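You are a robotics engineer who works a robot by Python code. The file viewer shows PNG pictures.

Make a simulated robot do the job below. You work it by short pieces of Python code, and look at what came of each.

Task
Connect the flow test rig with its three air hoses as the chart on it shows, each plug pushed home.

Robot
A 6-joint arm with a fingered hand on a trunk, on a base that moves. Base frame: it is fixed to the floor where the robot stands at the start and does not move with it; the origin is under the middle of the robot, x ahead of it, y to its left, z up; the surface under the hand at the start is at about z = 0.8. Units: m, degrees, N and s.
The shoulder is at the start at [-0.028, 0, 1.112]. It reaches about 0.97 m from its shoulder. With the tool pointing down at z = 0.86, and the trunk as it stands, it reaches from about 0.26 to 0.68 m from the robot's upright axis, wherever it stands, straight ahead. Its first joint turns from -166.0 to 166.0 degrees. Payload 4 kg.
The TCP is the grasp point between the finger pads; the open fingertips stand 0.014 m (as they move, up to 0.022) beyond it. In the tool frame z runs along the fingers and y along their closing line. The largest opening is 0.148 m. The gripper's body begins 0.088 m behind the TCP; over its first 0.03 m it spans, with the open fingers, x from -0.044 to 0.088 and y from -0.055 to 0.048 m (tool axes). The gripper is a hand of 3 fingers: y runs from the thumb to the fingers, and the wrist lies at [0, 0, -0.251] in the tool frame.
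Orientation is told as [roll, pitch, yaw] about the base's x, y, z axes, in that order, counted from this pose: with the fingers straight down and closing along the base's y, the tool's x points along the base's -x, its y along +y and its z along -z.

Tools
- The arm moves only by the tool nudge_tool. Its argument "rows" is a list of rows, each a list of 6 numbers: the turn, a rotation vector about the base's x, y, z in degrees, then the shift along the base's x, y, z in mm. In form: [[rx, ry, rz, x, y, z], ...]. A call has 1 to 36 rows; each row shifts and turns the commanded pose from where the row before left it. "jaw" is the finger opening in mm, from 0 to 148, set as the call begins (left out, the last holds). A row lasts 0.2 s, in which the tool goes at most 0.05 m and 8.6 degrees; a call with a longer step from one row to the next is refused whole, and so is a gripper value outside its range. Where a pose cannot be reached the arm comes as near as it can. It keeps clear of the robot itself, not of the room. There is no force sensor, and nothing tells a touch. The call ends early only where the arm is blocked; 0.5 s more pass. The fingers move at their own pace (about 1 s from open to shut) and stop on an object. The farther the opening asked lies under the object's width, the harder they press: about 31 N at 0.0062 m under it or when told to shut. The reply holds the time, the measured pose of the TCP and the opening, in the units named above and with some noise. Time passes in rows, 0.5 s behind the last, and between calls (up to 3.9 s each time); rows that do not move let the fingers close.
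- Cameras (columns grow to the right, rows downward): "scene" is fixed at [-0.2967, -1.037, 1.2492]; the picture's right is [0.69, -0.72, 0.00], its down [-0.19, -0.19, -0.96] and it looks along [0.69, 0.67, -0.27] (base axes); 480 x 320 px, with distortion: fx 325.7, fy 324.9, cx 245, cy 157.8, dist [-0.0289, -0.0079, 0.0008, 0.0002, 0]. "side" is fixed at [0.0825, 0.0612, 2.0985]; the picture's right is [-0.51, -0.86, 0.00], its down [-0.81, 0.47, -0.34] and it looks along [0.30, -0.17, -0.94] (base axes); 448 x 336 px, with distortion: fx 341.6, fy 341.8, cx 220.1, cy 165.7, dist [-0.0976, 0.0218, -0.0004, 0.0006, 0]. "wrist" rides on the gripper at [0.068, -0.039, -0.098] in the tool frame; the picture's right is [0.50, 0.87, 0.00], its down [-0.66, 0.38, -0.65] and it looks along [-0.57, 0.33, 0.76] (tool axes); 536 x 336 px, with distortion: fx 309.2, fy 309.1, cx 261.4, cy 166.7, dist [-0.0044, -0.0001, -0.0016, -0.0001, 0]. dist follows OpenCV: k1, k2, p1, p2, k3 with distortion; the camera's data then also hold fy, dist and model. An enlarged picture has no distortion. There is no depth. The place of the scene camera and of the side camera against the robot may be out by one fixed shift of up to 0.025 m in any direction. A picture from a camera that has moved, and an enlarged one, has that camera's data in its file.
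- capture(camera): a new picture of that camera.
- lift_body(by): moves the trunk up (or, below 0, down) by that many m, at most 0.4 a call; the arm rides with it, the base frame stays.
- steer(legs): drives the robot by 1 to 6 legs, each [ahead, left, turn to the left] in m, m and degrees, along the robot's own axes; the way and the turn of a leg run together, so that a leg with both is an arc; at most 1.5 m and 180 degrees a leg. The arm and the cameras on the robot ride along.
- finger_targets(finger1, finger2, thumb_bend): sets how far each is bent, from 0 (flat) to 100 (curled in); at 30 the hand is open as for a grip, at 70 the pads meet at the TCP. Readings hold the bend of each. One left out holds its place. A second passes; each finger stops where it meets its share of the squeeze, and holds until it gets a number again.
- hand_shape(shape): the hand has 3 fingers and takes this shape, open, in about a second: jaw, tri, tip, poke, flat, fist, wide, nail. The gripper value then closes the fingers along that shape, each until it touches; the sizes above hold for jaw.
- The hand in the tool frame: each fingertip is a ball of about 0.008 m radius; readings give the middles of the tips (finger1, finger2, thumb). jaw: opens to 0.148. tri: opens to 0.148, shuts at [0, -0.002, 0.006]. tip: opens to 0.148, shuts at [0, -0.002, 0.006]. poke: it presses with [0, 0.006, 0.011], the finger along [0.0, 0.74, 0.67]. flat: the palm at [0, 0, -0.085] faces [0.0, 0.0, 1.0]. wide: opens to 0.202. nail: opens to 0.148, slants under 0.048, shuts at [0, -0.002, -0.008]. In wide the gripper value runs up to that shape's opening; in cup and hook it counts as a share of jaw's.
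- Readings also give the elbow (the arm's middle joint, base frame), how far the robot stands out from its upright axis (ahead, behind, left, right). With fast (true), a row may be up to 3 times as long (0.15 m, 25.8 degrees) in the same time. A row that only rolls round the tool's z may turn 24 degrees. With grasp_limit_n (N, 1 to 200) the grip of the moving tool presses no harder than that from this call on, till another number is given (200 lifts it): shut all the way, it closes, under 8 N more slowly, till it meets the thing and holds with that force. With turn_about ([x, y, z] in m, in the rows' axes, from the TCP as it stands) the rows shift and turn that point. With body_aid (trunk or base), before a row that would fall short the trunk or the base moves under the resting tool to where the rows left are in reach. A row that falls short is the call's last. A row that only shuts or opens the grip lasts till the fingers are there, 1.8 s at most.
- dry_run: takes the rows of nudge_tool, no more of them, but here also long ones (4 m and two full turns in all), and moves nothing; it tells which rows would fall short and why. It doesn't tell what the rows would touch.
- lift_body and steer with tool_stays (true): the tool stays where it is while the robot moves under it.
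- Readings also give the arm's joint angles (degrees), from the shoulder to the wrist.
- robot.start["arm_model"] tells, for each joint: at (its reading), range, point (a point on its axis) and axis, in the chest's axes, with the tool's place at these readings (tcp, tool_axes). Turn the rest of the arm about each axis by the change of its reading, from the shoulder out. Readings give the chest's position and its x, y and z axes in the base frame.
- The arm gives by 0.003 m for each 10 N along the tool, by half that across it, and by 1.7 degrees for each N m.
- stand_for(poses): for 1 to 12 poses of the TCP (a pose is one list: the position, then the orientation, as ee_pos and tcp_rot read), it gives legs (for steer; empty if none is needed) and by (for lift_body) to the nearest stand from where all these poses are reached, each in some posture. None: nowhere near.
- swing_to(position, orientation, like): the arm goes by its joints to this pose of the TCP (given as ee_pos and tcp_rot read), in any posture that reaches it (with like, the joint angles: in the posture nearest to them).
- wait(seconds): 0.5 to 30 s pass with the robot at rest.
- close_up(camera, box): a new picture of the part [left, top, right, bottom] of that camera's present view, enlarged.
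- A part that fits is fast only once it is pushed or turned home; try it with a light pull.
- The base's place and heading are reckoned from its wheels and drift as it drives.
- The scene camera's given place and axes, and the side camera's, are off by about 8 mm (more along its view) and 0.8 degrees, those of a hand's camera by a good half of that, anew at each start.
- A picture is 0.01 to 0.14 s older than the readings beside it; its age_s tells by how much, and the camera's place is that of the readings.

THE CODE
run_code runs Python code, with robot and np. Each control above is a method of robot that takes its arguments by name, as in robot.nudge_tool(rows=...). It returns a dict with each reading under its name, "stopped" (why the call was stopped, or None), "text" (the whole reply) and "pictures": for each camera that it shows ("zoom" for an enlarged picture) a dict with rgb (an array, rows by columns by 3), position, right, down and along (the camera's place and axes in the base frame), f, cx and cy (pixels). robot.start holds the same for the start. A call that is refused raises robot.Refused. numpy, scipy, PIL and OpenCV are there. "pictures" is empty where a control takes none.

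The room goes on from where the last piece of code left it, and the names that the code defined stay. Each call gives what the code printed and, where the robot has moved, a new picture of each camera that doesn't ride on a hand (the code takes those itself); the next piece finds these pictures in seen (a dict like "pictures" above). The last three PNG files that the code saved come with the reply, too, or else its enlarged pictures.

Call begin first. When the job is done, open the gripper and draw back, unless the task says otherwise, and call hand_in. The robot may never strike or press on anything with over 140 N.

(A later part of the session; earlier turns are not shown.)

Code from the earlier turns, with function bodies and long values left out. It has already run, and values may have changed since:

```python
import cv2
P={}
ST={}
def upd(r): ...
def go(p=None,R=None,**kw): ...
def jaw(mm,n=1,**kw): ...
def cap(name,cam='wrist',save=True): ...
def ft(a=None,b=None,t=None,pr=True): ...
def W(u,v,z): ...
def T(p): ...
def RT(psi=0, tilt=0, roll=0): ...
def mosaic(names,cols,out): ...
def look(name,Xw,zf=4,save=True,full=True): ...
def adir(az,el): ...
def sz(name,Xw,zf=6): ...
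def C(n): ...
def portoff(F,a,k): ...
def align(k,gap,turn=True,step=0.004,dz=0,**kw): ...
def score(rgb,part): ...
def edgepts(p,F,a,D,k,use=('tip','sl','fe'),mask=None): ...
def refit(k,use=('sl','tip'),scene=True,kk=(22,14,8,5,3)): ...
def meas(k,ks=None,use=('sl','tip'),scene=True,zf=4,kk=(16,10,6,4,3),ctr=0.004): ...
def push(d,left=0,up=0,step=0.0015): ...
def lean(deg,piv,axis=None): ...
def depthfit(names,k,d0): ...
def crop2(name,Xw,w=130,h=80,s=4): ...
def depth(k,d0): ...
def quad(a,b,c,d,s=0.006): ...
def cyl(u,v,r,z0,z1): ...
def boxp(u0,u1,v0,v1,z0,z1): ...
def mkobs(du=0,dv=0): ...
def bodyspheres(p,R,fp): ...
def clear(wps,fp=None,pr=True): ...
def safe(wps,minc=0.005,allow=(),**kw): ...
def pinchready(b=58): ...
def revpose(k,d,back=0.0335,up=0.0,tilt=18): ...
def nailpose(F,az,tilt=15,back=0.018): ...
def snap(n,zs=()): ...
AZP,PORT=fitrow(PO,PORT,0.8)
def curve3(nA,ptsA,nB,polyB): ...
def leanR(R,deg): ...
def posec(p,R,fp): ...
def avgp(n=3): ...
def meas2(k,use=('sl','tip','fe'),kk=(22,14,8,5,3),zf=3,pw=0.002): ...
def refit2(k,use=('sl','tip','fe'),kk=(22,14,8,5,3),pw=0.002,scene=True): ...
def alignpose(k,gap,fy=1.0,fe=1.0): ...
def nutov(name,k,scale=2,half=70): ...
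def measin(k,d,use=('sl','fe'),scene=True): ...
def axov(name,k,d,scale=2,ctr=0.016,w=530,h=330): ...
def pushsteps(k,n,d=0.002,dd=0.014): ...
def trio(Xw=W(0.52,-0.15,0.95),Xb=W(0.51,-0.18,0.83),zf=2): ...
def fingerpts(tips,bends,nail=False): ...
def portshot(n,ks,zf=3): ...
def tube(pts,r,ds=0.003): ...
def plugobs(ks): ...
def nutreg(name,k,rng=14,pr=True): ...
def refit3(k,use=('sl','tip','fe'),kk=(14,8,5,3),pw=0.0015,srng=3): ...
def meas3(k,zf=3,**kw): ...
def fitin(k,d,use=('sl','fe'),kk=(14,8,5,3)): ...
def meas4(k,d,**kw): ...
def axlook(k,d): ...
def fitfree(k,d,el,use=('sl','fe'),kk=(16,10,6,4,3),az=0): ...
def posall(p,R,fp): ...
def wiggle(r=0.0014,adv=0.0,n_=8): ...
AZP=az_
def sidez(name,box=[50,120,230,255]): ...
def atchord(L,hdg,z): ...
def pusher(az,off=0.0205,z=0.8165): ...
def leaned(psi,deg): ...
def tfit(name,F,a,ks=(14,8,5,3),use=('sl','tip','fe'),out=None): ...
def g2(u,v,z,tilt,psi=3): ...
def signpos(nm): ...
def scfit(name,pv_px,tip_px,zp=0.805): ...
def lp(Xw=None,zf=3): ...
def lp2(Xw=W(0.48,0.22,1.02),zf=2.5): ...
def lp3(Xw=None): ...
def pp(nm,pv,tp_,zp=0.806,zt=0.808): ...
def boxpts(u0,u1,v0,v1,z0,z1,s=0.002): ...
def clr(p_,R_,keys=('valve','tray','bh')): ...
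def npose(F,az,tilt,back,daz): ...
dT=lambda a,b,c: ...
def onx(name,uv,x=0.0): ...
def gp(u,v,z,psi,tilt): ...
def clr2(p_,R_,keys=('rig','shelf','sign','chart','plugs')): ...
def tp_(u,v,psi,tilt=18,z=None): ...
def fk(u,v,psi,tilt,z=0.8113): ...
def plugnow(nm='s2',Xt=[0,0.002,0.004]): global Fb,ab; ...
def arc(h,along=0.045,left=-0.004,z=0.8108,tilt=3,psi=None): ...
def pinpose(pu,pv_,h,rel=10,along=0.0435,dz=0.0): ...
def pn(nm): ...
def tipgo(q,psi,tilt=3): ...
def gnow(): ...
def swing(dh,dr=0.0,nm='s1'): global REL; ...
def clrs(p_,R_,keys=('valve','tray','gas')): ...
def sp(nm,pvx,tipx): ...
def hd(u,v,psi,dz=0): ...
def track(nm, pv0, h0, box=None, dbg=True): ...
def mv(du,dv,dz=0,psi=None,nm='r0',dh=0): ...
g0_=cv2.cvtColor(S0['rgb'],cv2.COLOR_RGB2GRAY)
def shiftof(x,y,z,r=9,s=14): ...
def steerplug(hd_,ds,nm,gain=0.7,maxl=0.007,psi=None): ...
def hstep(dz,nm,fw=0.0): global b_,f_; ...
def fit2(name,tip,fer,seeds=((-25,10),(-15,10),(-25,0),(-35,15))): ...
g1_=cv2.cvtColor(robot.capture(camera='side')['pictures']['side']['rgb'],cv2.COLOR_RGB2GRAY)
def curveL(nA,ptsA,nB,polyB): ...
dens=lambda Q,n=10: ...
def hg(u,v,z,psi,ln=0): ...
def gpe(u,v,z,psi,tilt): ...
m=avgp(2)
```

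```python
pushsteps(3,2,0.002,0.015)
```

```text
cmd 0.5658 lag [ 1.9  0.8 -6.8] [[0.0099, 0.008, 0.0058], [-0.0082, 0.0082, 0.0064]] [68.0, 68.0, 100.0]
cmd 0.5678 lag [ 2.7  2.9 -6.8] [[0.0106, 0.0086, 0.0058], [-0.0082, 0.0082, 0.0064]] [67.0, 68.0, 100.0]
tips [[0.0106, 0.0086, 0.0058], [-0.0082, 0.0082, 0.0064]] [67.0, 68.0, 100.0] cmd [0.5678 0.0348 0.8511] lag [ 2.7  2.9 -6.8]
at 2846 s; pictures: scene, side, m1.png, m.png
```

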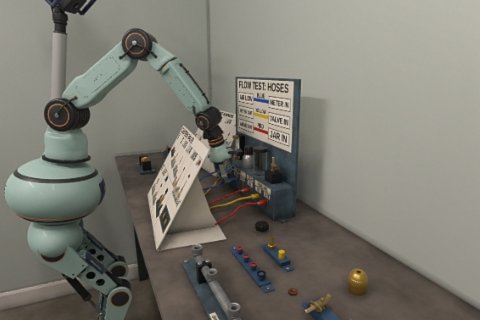

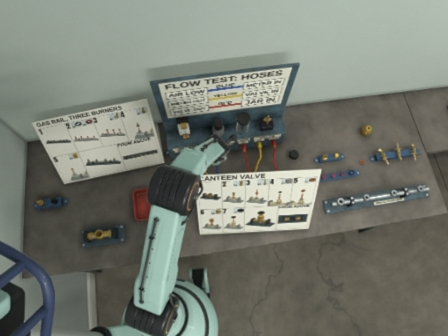

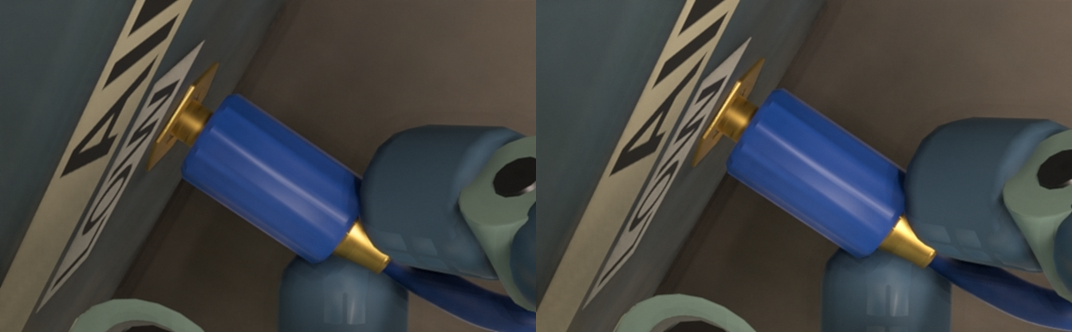

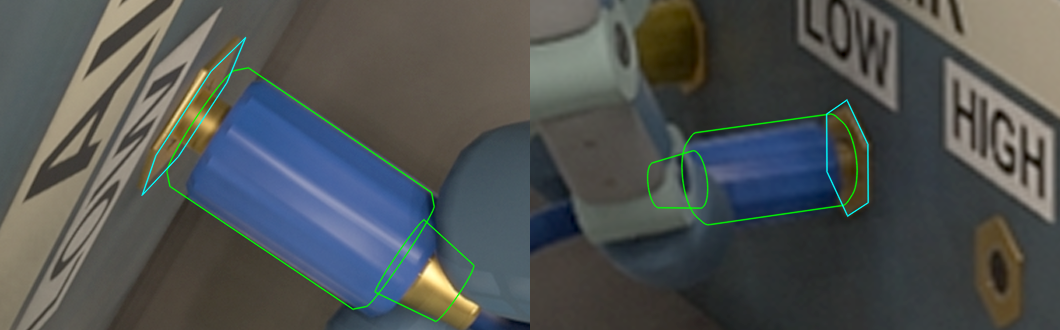

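```python
pushsteps(3,2,0.002,0.016)
```

```text
cmd 0.5698 lag [ 3.5  3.1 -7. ] [[0.0106, 0.0086, 0.0058], [-0.0089, 0.0089, 0.0053]] [67.0, 67.0, 100.0]
cmd 0.5718 lag [ 3.4  3.7 -6.2] [[0.0106, 0.0086, 0.0058], [-0.0089, 0.0089, 0.0053]] [67.0, 67.0, 100.0]
tips [[0.0106, 0.0086, 0.0058], [-0.0089, 0.0089, 0.0053]] [67.0, 67.0, 100.0] cmd [0.5718 0.0349 0.8511] lag [ 3.3  3.7 -6.2]
at 2850 s; pictures: scene, side, m1.png, m.png
```

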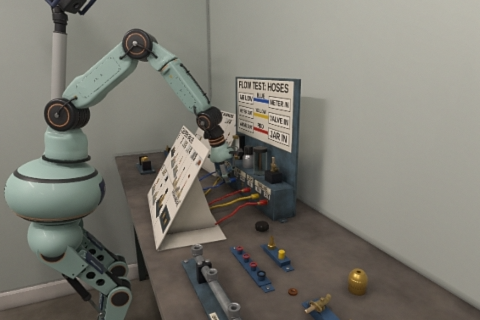

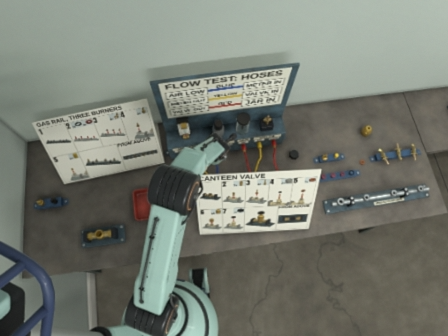

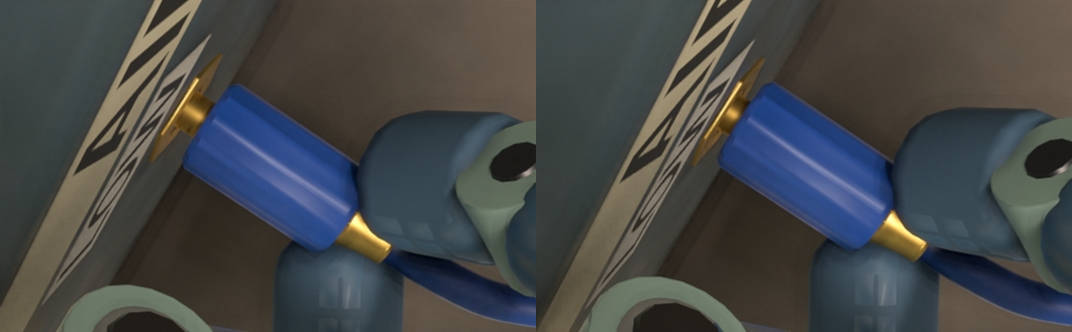

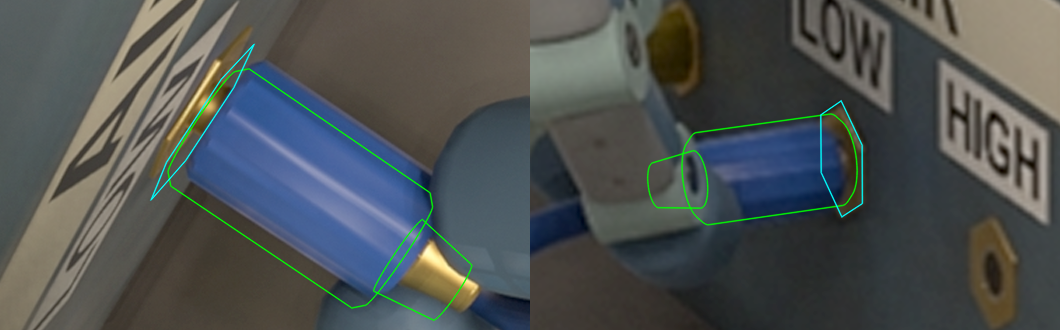

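```python
push(0.0,left=0.0008,step=0.001)
pushsteps(3,2,0.0015,0.016)
```

```text
t 2850.4 T [0.5685 0.0311 0.8573] J [27.2, 37.5, 0.0, 98.5, 30.6, 23.7, 126.9]
cmd 0.5733 lag [ 3.1  4.1 -5.7] [[0.0093, 0.009, 0.0055], [-0.0089, 0.0089, 0.0053]] [68.0, 67.0, 100.0]
cmd 0.5748 lag [ 3.2  2.8 -5.4] [[0.0098, 0.0085, 0.0062], [-0.0089, 0.0089, 0.0053]] [67.0, 67.0, 100.0]
tips [[0.0098, 0.0085, 0.0062], [-0.0089, 0.0089, 0.0053]] [67.0, 67.0, 100.0] cmd [0.5748 0.0357 0.8511] lag [ 3.1  2.8 -5.4]
at 2855 s; pictures: scene, side, m1.png, m.png
```

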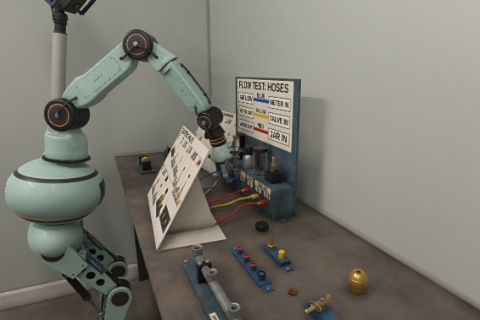

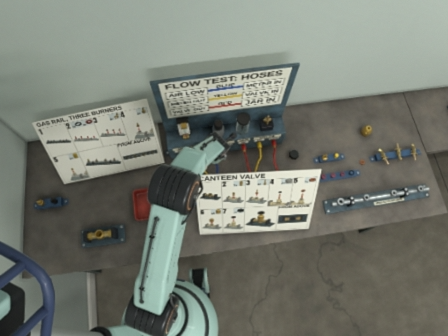

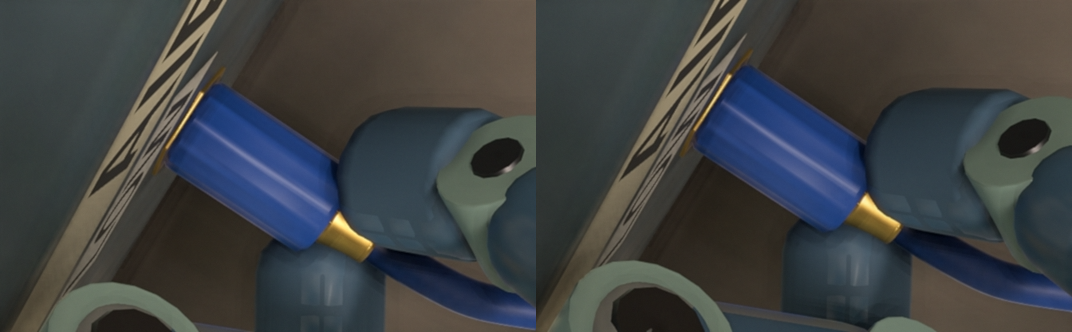

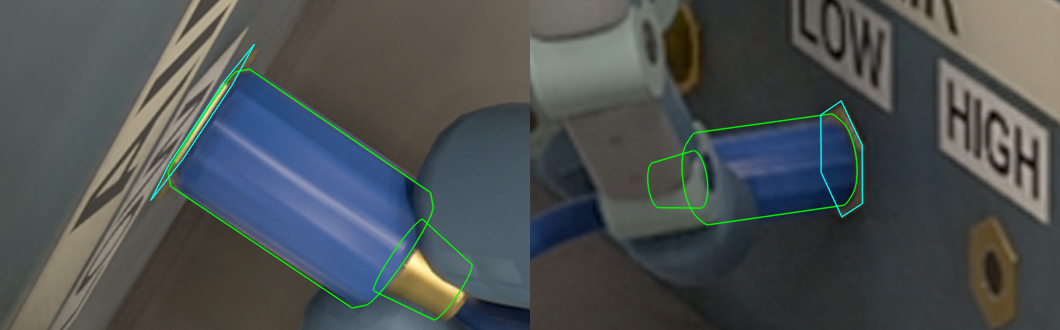

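```python
pushsteps(3,1,0.0015,0.016); P['t0']=P['s0']
ims=['t0']
for i,dd in enumerate((0.008,0.004,0.003)):
    go(ST['cp']-adir(AZP,0)*dd,None,step=0.001,quiet=True); p=avgp(2); print('cmd %.4f lag'%T(ST['cp'])[0],(T(ST['cp']-p)*1000).round(1),ST['r']['fingertips'][:2],ST['r']['bend'])
    look('t%d'%(i+1),PORT[3]-adir(AZP,0)*0.014,3,save=False); ims.append('t%d'%(i+1))
mosaic(ims,2,'m1'); axlook(3,0.016)
```

```text
cmd 0.5763 lag [ 4.4  3.  -6.4] [[0.0103, 0.0101, 0.0064], [-0.0092, 0.0095, 0.0058]] [67.0, 67.0, 100.0]
tips [[0.0103, 0.0101, 0.0064], [-0.0092, 0.0095, 0.0058]] [67.0, 67.0, 100.0] cmd [0.5763 0.0357 0.8511] lag [ 4.3  3.  -6.3]
cmd 0.5683 lag [ 1.9  2.  -6.3] [[0.0093, 0.0061, 0.0049], [-0.0093, 0.007, 0.0061]] [68.0, 69.0, 100.0]
cmd 0.5643 lag [-0.9  2.  -6.8] [[0.0103, 0.0043, 0.005], [-0.0089, 0.0039, 0.0054]] [69.0, 69.0, 100.0]
cmd 0.5613 lag [-2.   2.7 -5.1] [[0.0101, 0.0023, 0.0058], [-0.0085, 0.0032, 0.005]] [69.0, 70.0, 100.0]
tips [[0.0101, 0.0023, 0.0058], [-0.0085, 0.0032, 0.005]] [69.0, 70.0, 100.0] cmd [0.5613 0.0356 0.8511] lag [-2.   2.6 -5.1]
at 2867 s; pictures: scene, side, m1.png, m.png
```

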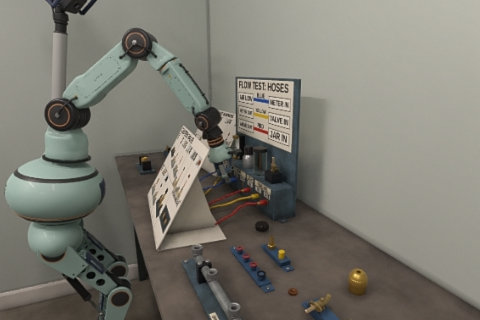

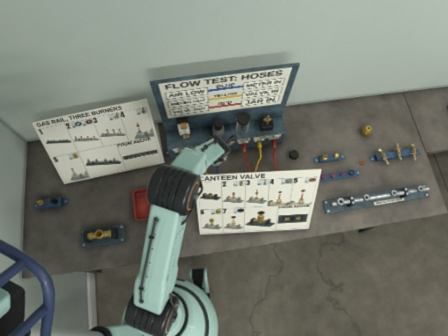

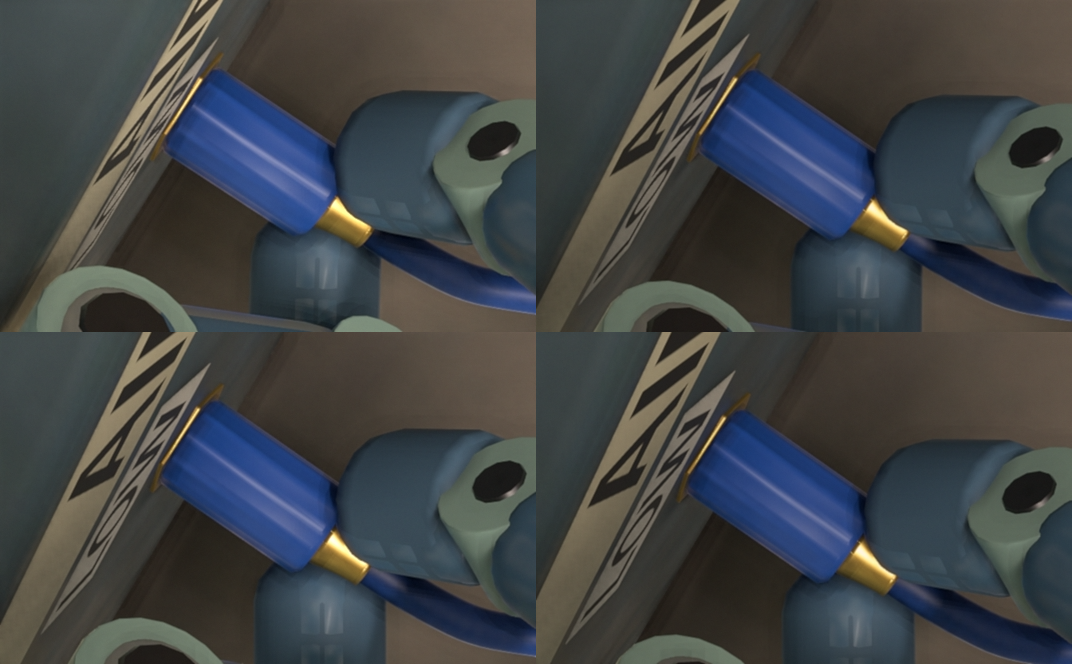

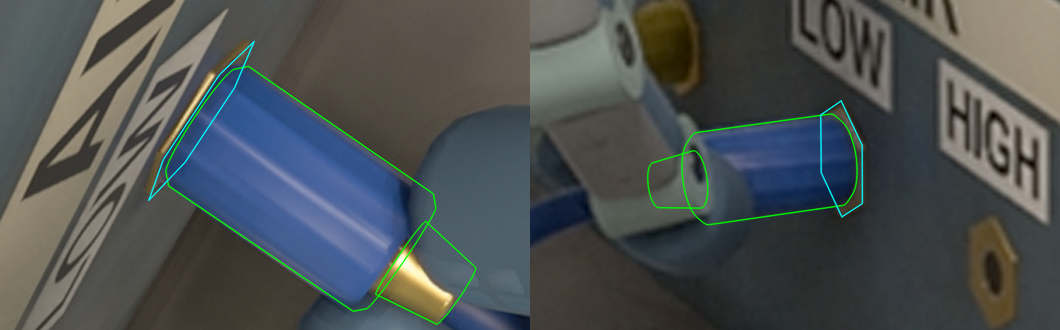

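```python
go(ST['cp']-adir(AZP,0)*0.003,None,step=0.001,quiet=True); p=avgp(2); print('cmd %.4f lag'%T(ST['cp'])[0],(T(ST['cp']-p)*1000).round(1),ST['r']['fingertips'][:2],ST['r']['bend'])
look('t0',PORT[3]-adir(AZP,0)*0.014,3,save=False)
go(ST['cp']+adir(AZP,0)*0.004,None,step=0.001,quiet=True)
ft(66,66); ft(62,62)
look('t1',PORT[3]-adir(AZP,0)*0.014,3,save=False)
mosaic(['t0','t1'],2,'m')
go(ST['cp']+[0,0,0.03],None,step=0.005)
depth(3,0.016)
```

```text
cmd 0.5583 lag [-4.6  2.8 -6.1] [[0.01, 0.0022, 0.0046], [-0.0093, 0.0021, 0.0045]] [69.0, 70.0, 100.0]
(66, 66, None) 0.0364 [66.0, 66.0, 100.0] [[0.0134, 0.0088, 0.0061], [-0.0148, 0.0078, 0.0066], [0.0004, 0.0287, -0.0392]] None
(62, 62, None) 0.0359 [62.0, 62.0, 100.0] [[0.0195, 0.0111, 0.0056], [-0.0199, 0.0104, 0.0055], [0.0002, 0.0278, -0.0371]] None
t 2873.2 T [0.5659 0.0318 0.8851] J [27.6, 33.8, 0.0, 99.8, 29.1, 25.6, 128.5]
depth 15.6 mm (sleeve to nut 0.4) dz 0.1 tcp [0.5659 0.0319 0.885 ] cmd [0.5623 0.0356 0.8811] [[0.0195, 0.0111, 0.0056], [-0.0199, 0.0104, 0.0055], [0.0002, 0.0278, -0.0371]]
at 2874 s; pictures: scene, side, m.png, m1.png
```

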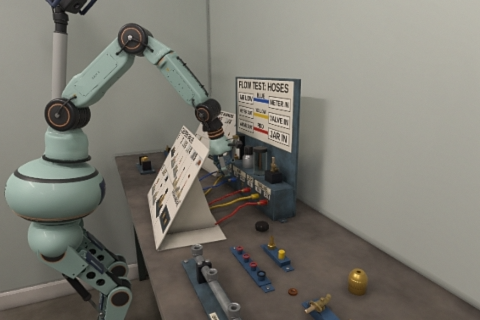

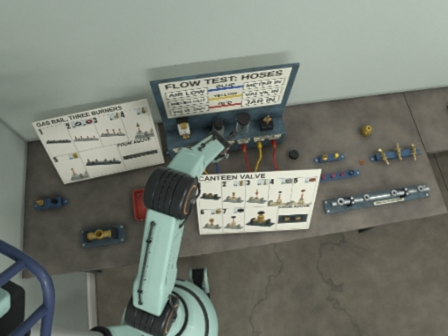

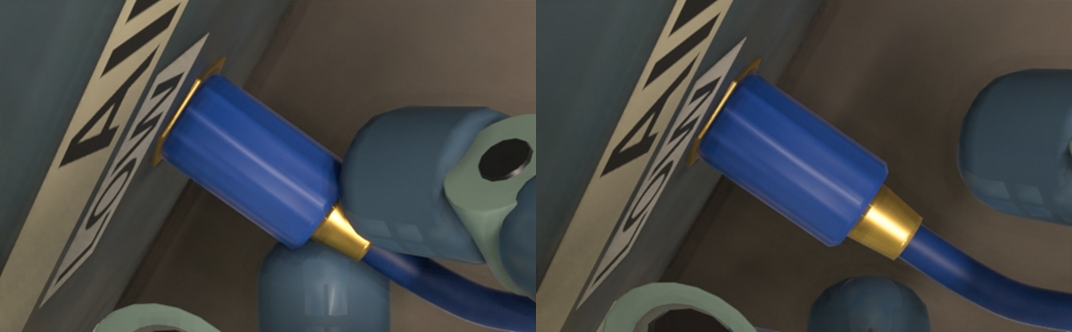

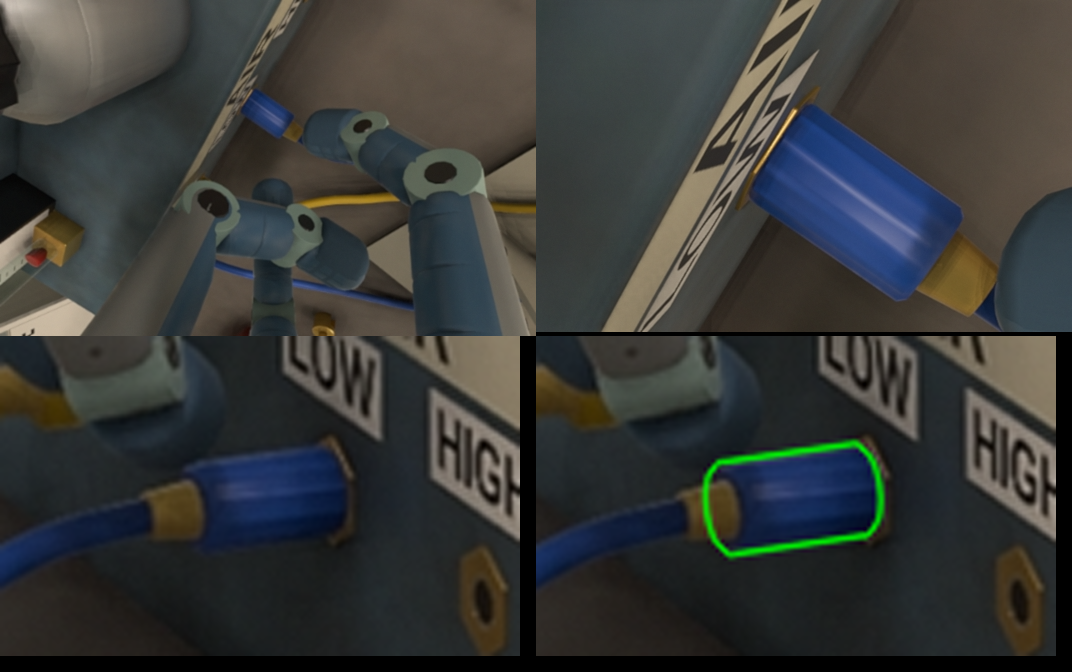

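```python
ims=[]
p,R=revpose(3,0.016,back=0.033,up=0.05); safe([(p,R)],step=0.01)
for k in (2,1):
    p,R=revpose(k,0.016,back=0.033,up=0.05); safe([(p,R)],minc=0.008,step=0.015)
    upd(robot.wait(seconds=0.5)); look('v%d'%k,PORT[k]-adir(AZP,0)*0.010,4,save=False); ims.append('v%d'%k)
sz('v3',(PORT[1]+PORT[3])/2,6); sz('v4',PORT[6],6)
mosaic(ims+['v3','v4'],2,'m')
```

```text
clearance mm {'shelf': (24, 'finger')}
every row is in reach
t 2874.7 T [0.5667 0.0281 0.9134] J [28.2, 31.4, 0.0, 98.7, 26.3, 28.8, 131.2]
clearance mm {'shelf': (16, 'finger')}
every row is in reach
t 2876.2 T [0.5647 0.0974 0.9149] J [20.9, 27.4, 0.0, 105.6, 23.5, 23.9, 139.6]
clearance mm {'shelf': (16, 'finger')}
every row is in reach
t 2877.9 T [0.565  0.1548 0.9156] J [14.4, 25.2, 0.0, 109.2, 18.5, 20.9, 150.0]
at 2878 s; pictures: scene, side, m.png
```

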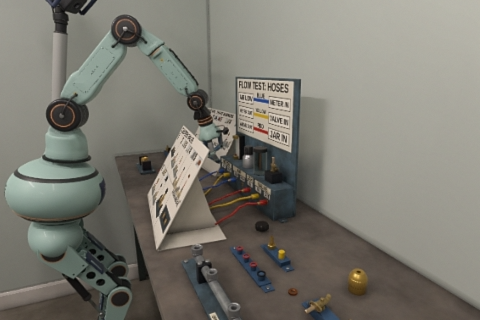

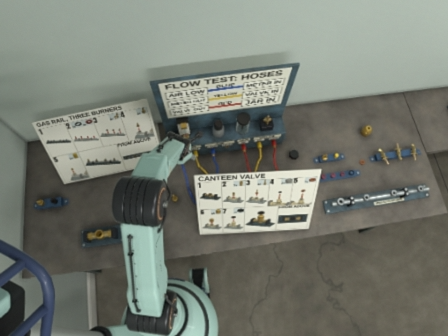

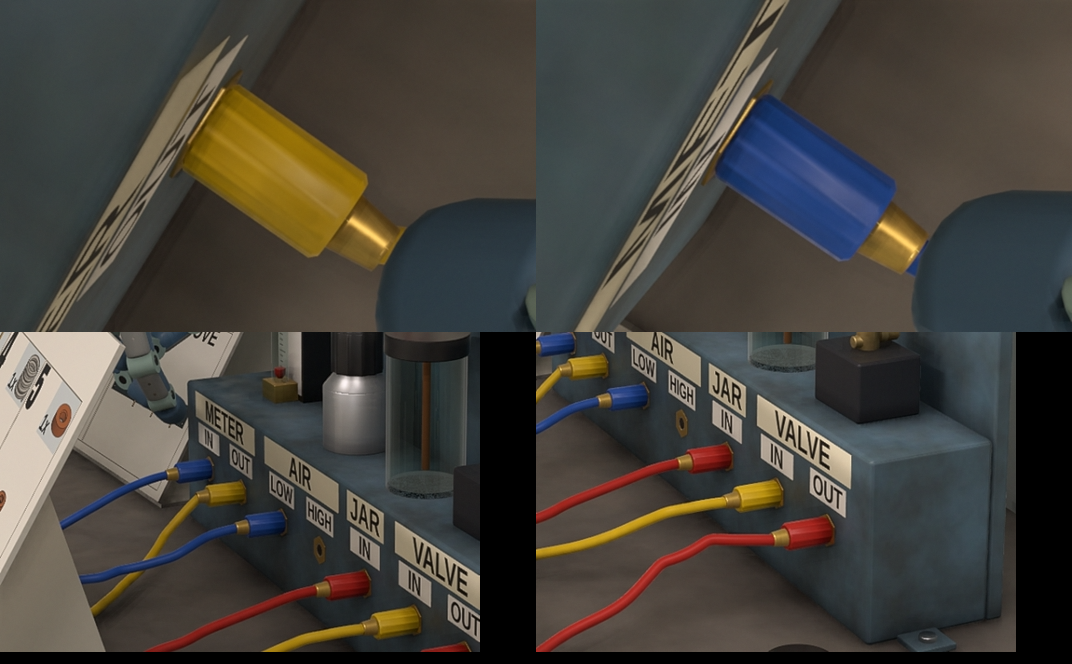

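```python
n=adir(AZP,0)
safe([(W(0.535,0.16,0.94),RT(-179,-8)),(W(0.516,0.16,0.955),RT(-179,0))],minc=0.008)
safe([(W(0.516,0.16,0.955),RT(-120,0)),(W(0.516,0.16,0.955),RT(-60,0)),(W(0.520,0.16,0.955),RT(0,0))],minc=0.008)
ims=[]
for k in (1,2,3,5,6,7):
    sz('h1',PORT[k]); d,dz=depthfit(['h1'],k,0.016); print(k,'depth %.1f dz %.1f'%(d*1000,dz*1000))
    nm=crop2('h1',PORT[k]-n*0.012); P['w%d'%k]={'rgb':P[nm]['rgb'].copy()}; ims.append('w%d'%k)
mosaic(ims,2,'m')
```

```text
clearance mm {'shelf': (19, 'finger')}
every row is in reach
t 2879.7 T [0.5198 0.1572 0.9614] J [13.4, 22.8, 0.0, 100.7, 2.6, 48.3, 164.7]
clearance mm {'shelf': (19, 'finger')}
every row is in reach
t 2886.1 T [0.5223 0.1574 0.9601] J [13.2, 23.3, 0.0, 100.2, 2.3, 48.5, -14.1]
1 depth 15.0 dz -0.4
2 depth -3016.1 dz 0.0
3 depth 15.6 dz 0.1
5 depth 15.5 dz 0.0
6 depth -2542.8 dz 0.0
7 depth 14.8 dz 0.0
at 2886 s; pictures: scene, side, m.png
```

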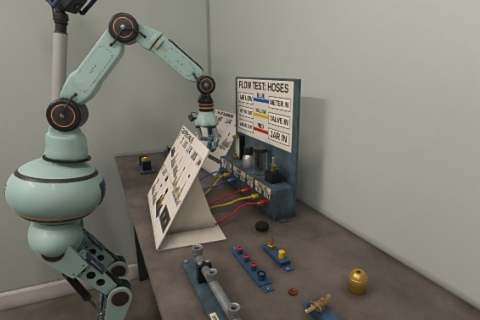

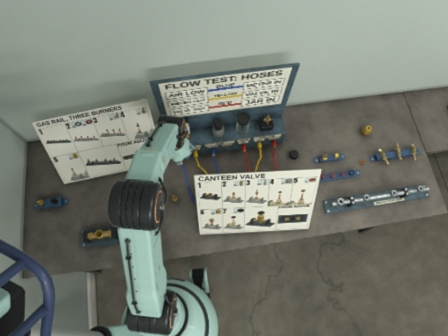

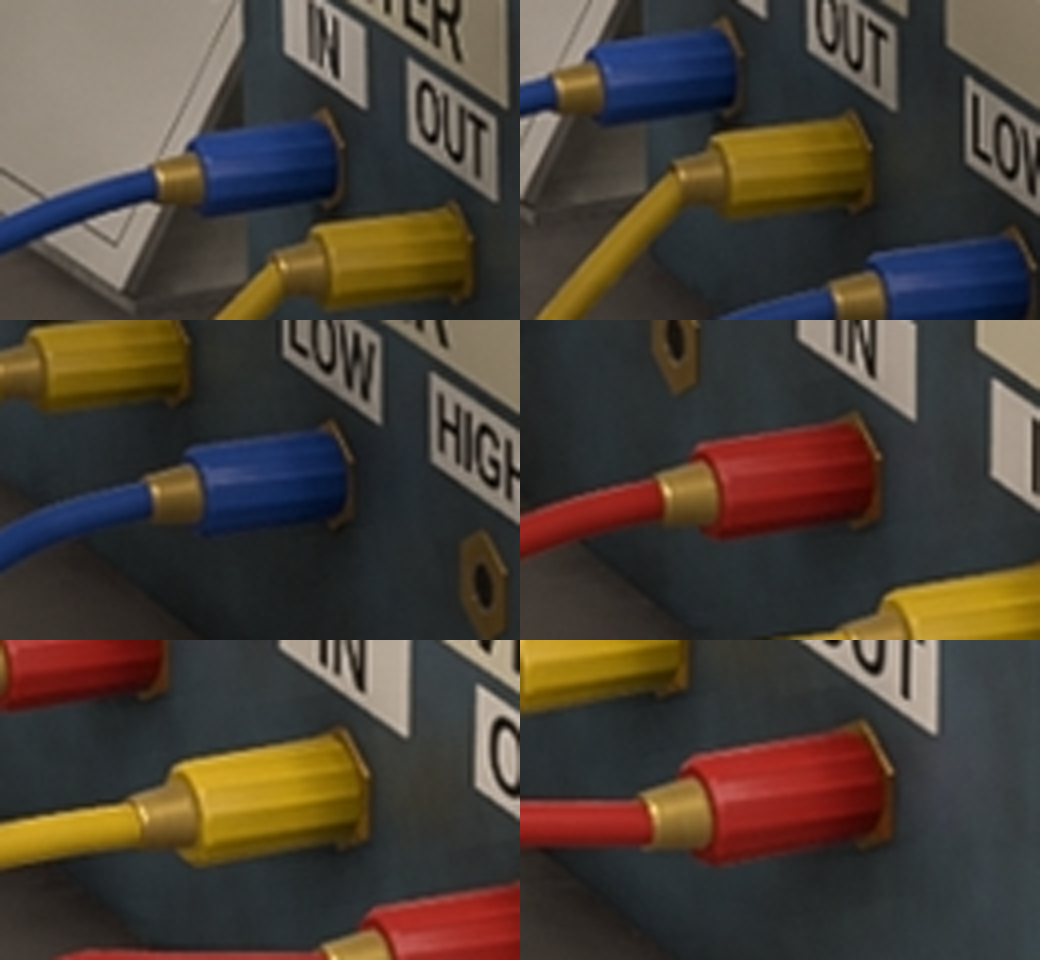

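```python
safe([(W(0.515,0.20,1.00),RT(0,0)),(W(0.50,0.25,1.10),RT(0,0)),(W(0.40,0.30,1.13),RT(0,0))],minc=0.01)
ft(50,50); ft(None,None,50); upd(robot.hand_shape(shape='jaw')); r=jaw(148,2); print(r['gripper_width'],r['bend'])
r=robot.close_up(camera='scene',box=[220,65,340,145]); P['c1']=r['pictures']['zoom']
r=robot.close_up(camera='scene',box=[195,145,300,215]); P['c2']=r['pictures']['zoom']
sidez('c3',[180,100,300,190]); sidez('c4',[150,55,310,175])
mosaic(['c1','c2','c3','c4'],2,'m')
```

```text
every row is in reach
t 2888.7 T [0.3987 0.3002 1.1337] J [-5.2, -7.2, 0.0, 112.0, -1.1, 66.9, 6.2]
(50, 50, None) 0.0439 [50.0, 50.0, 100.0] [[0.039, 0.0221, 0.0061], [-0.0392, 0.0223, 0.0054], [0.0002, 0.0278, -0.0371]] None
(None, None, 50) 0.0519 [50.0, 50.0, 55.0] [[0.039, 0.0221, 0.0061], [-0.0392, 0.0223, 0.0054], [0.0, -0.0317, 0.0047]] None
0.1473 [30.0, 30.0, 30.0]
at 2892 s; pictures: scene, side, m.png
```

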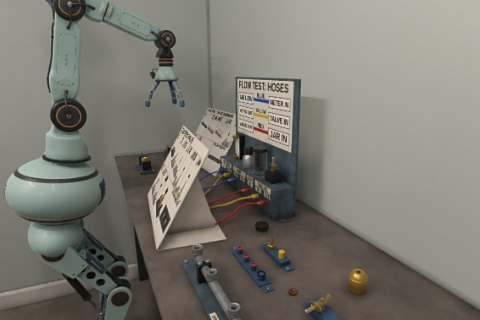

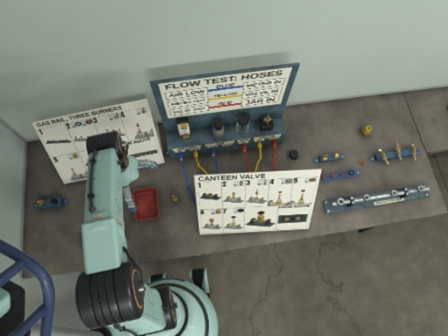

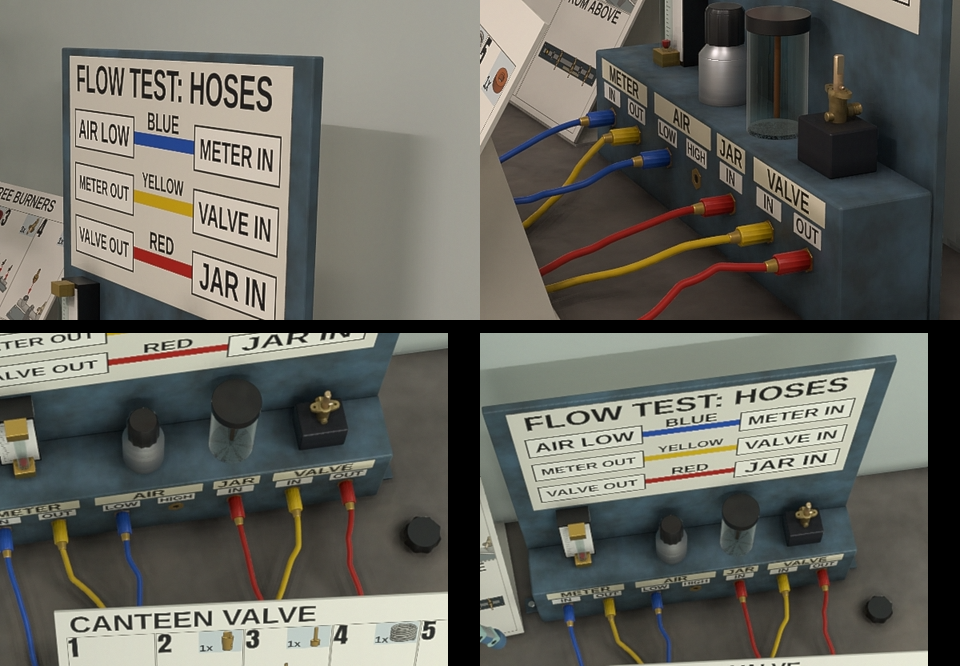

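```python
upd(robot.wait(seconds=5))
cap('e1','side',save=False); cap('e2','scene',save=False)
s=robot.start['pictures']
up2=lambda im: cv2.resize(im,None,fx=1.6,fy=1.6,interpolation=cv2.INTER_CUBIC)
P['x0']={'rgb':up2(s['side']['rgb'])}; P['x1']={'rgb':up2(P['e1']['rgb'])}; P['x2']={'rgb':up2(s['scene']['rgb'])}; P['x3']={'rgb':up2(P['e2']['rgb'])}
mosaic(['x0','x1','x2','x3'],2,'m')
```

```text
at 2897 s; pictures: scene, side, m.png
```

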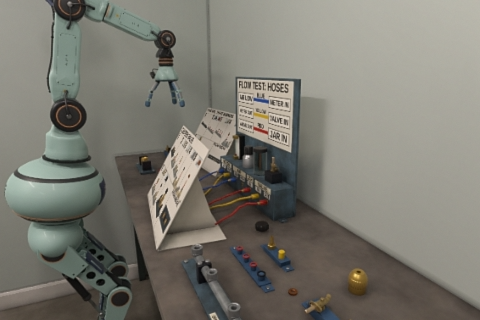

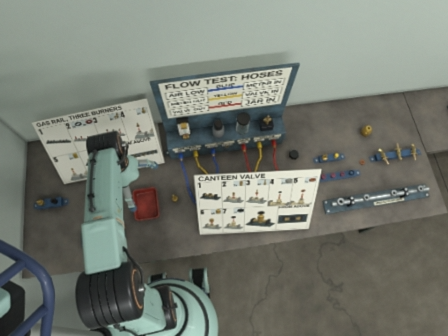

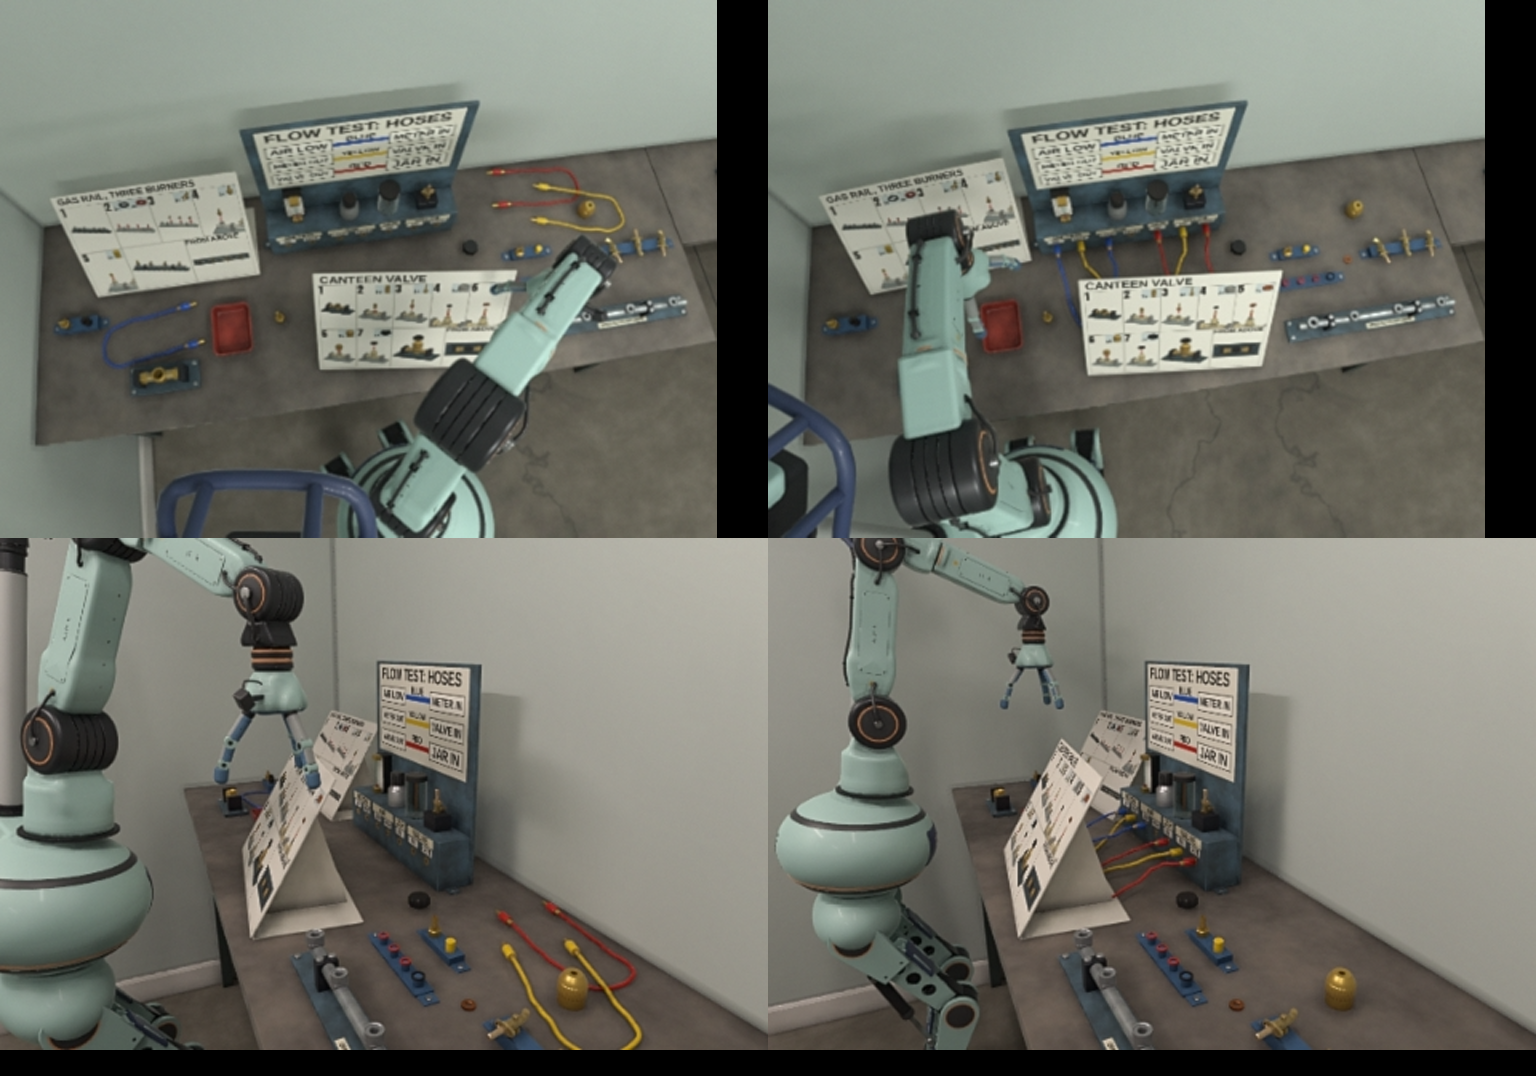

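```python
print(g0_.shape,g0_.dtype,g1_.shape,g1_.dtype)
g1_=P['e1']['rgb'].astype(g0_.dtype) if g0_.ndim==3 else cv2.cvtColor(P['e1']['rgb'],cv2.COLOR_RGB2GRAY).astype(g0_.dtype)
for nm,(x,y,z) in dict(spindle=(174,198,0.82),tray=(150,207,0.81),gasTR=(143,114,1.05),gasTL=(40,130,1.05),gasBL=(66,177,0.82),canTL=(203,178,1.05),canBL=(207,223,0.82),knob=(293,155,0.81),cap=(367,130,0.83),holderL=(50,202,0.81),holderR=(328,158,0.81)).items():
    print(nm,end=' '); shiftof(x,y,z)
sidez('c3',[130,170,220,237]); 
r=robot.close_up(camera='scene',box=[190,140,310,220]); P['c2']=r['pictures']['zoom']
mosaic(['c3','c2'],2,'m')
```

```text
(336, 448) uint8 (336, 448) uint8
spindle (174, 198) 0.0 0.0 mm [0. 0.] 0.84
tray (150, 207) 1.0 -1.5 mm [ 5.4 -4.3] 0.96
gasTR (143, 114) 0.25 -8.0 mm [31.7 -2.8] 0.95
gasTL (40, 130) 0.75 -1.75 mm [ 6.5 -2.4] 0.94
gasBL (66, 177) 2.75 -2.25 mm [  8.  -11.1] 0.98
canTL (203, 178) -1.25 3.75 mm [-12.    5.6] 0.96
canBL (207, 223) -0.25 3.25 mm [-12.    2.6] 0.98
knob (293, 155) 0.0 0.0 mm [0. 0.] 1.0
cap (367, 130) 0.25 0.0 mm [-0.1 -1.1] 0.84
holderL (50, 202) 0.0 0.0 mm [0. 0.] 0.98
holderR (328, 158) 0.0 0.0 mm [0. 0.] 0.99
at 2897 s; pictures: m.png
```

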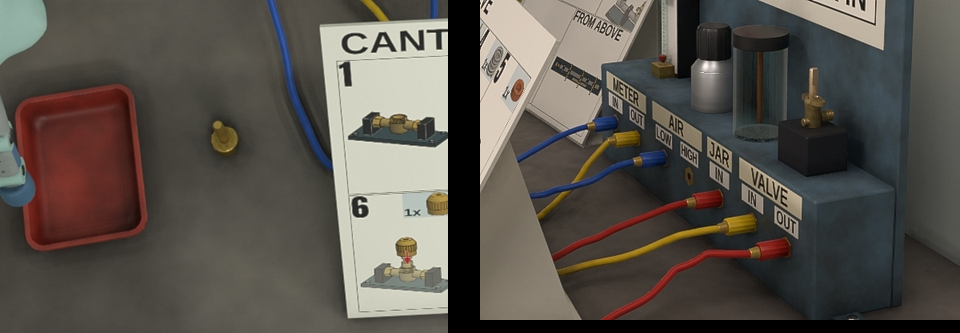

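Request:
hand_in()

```text
Handed in.
```

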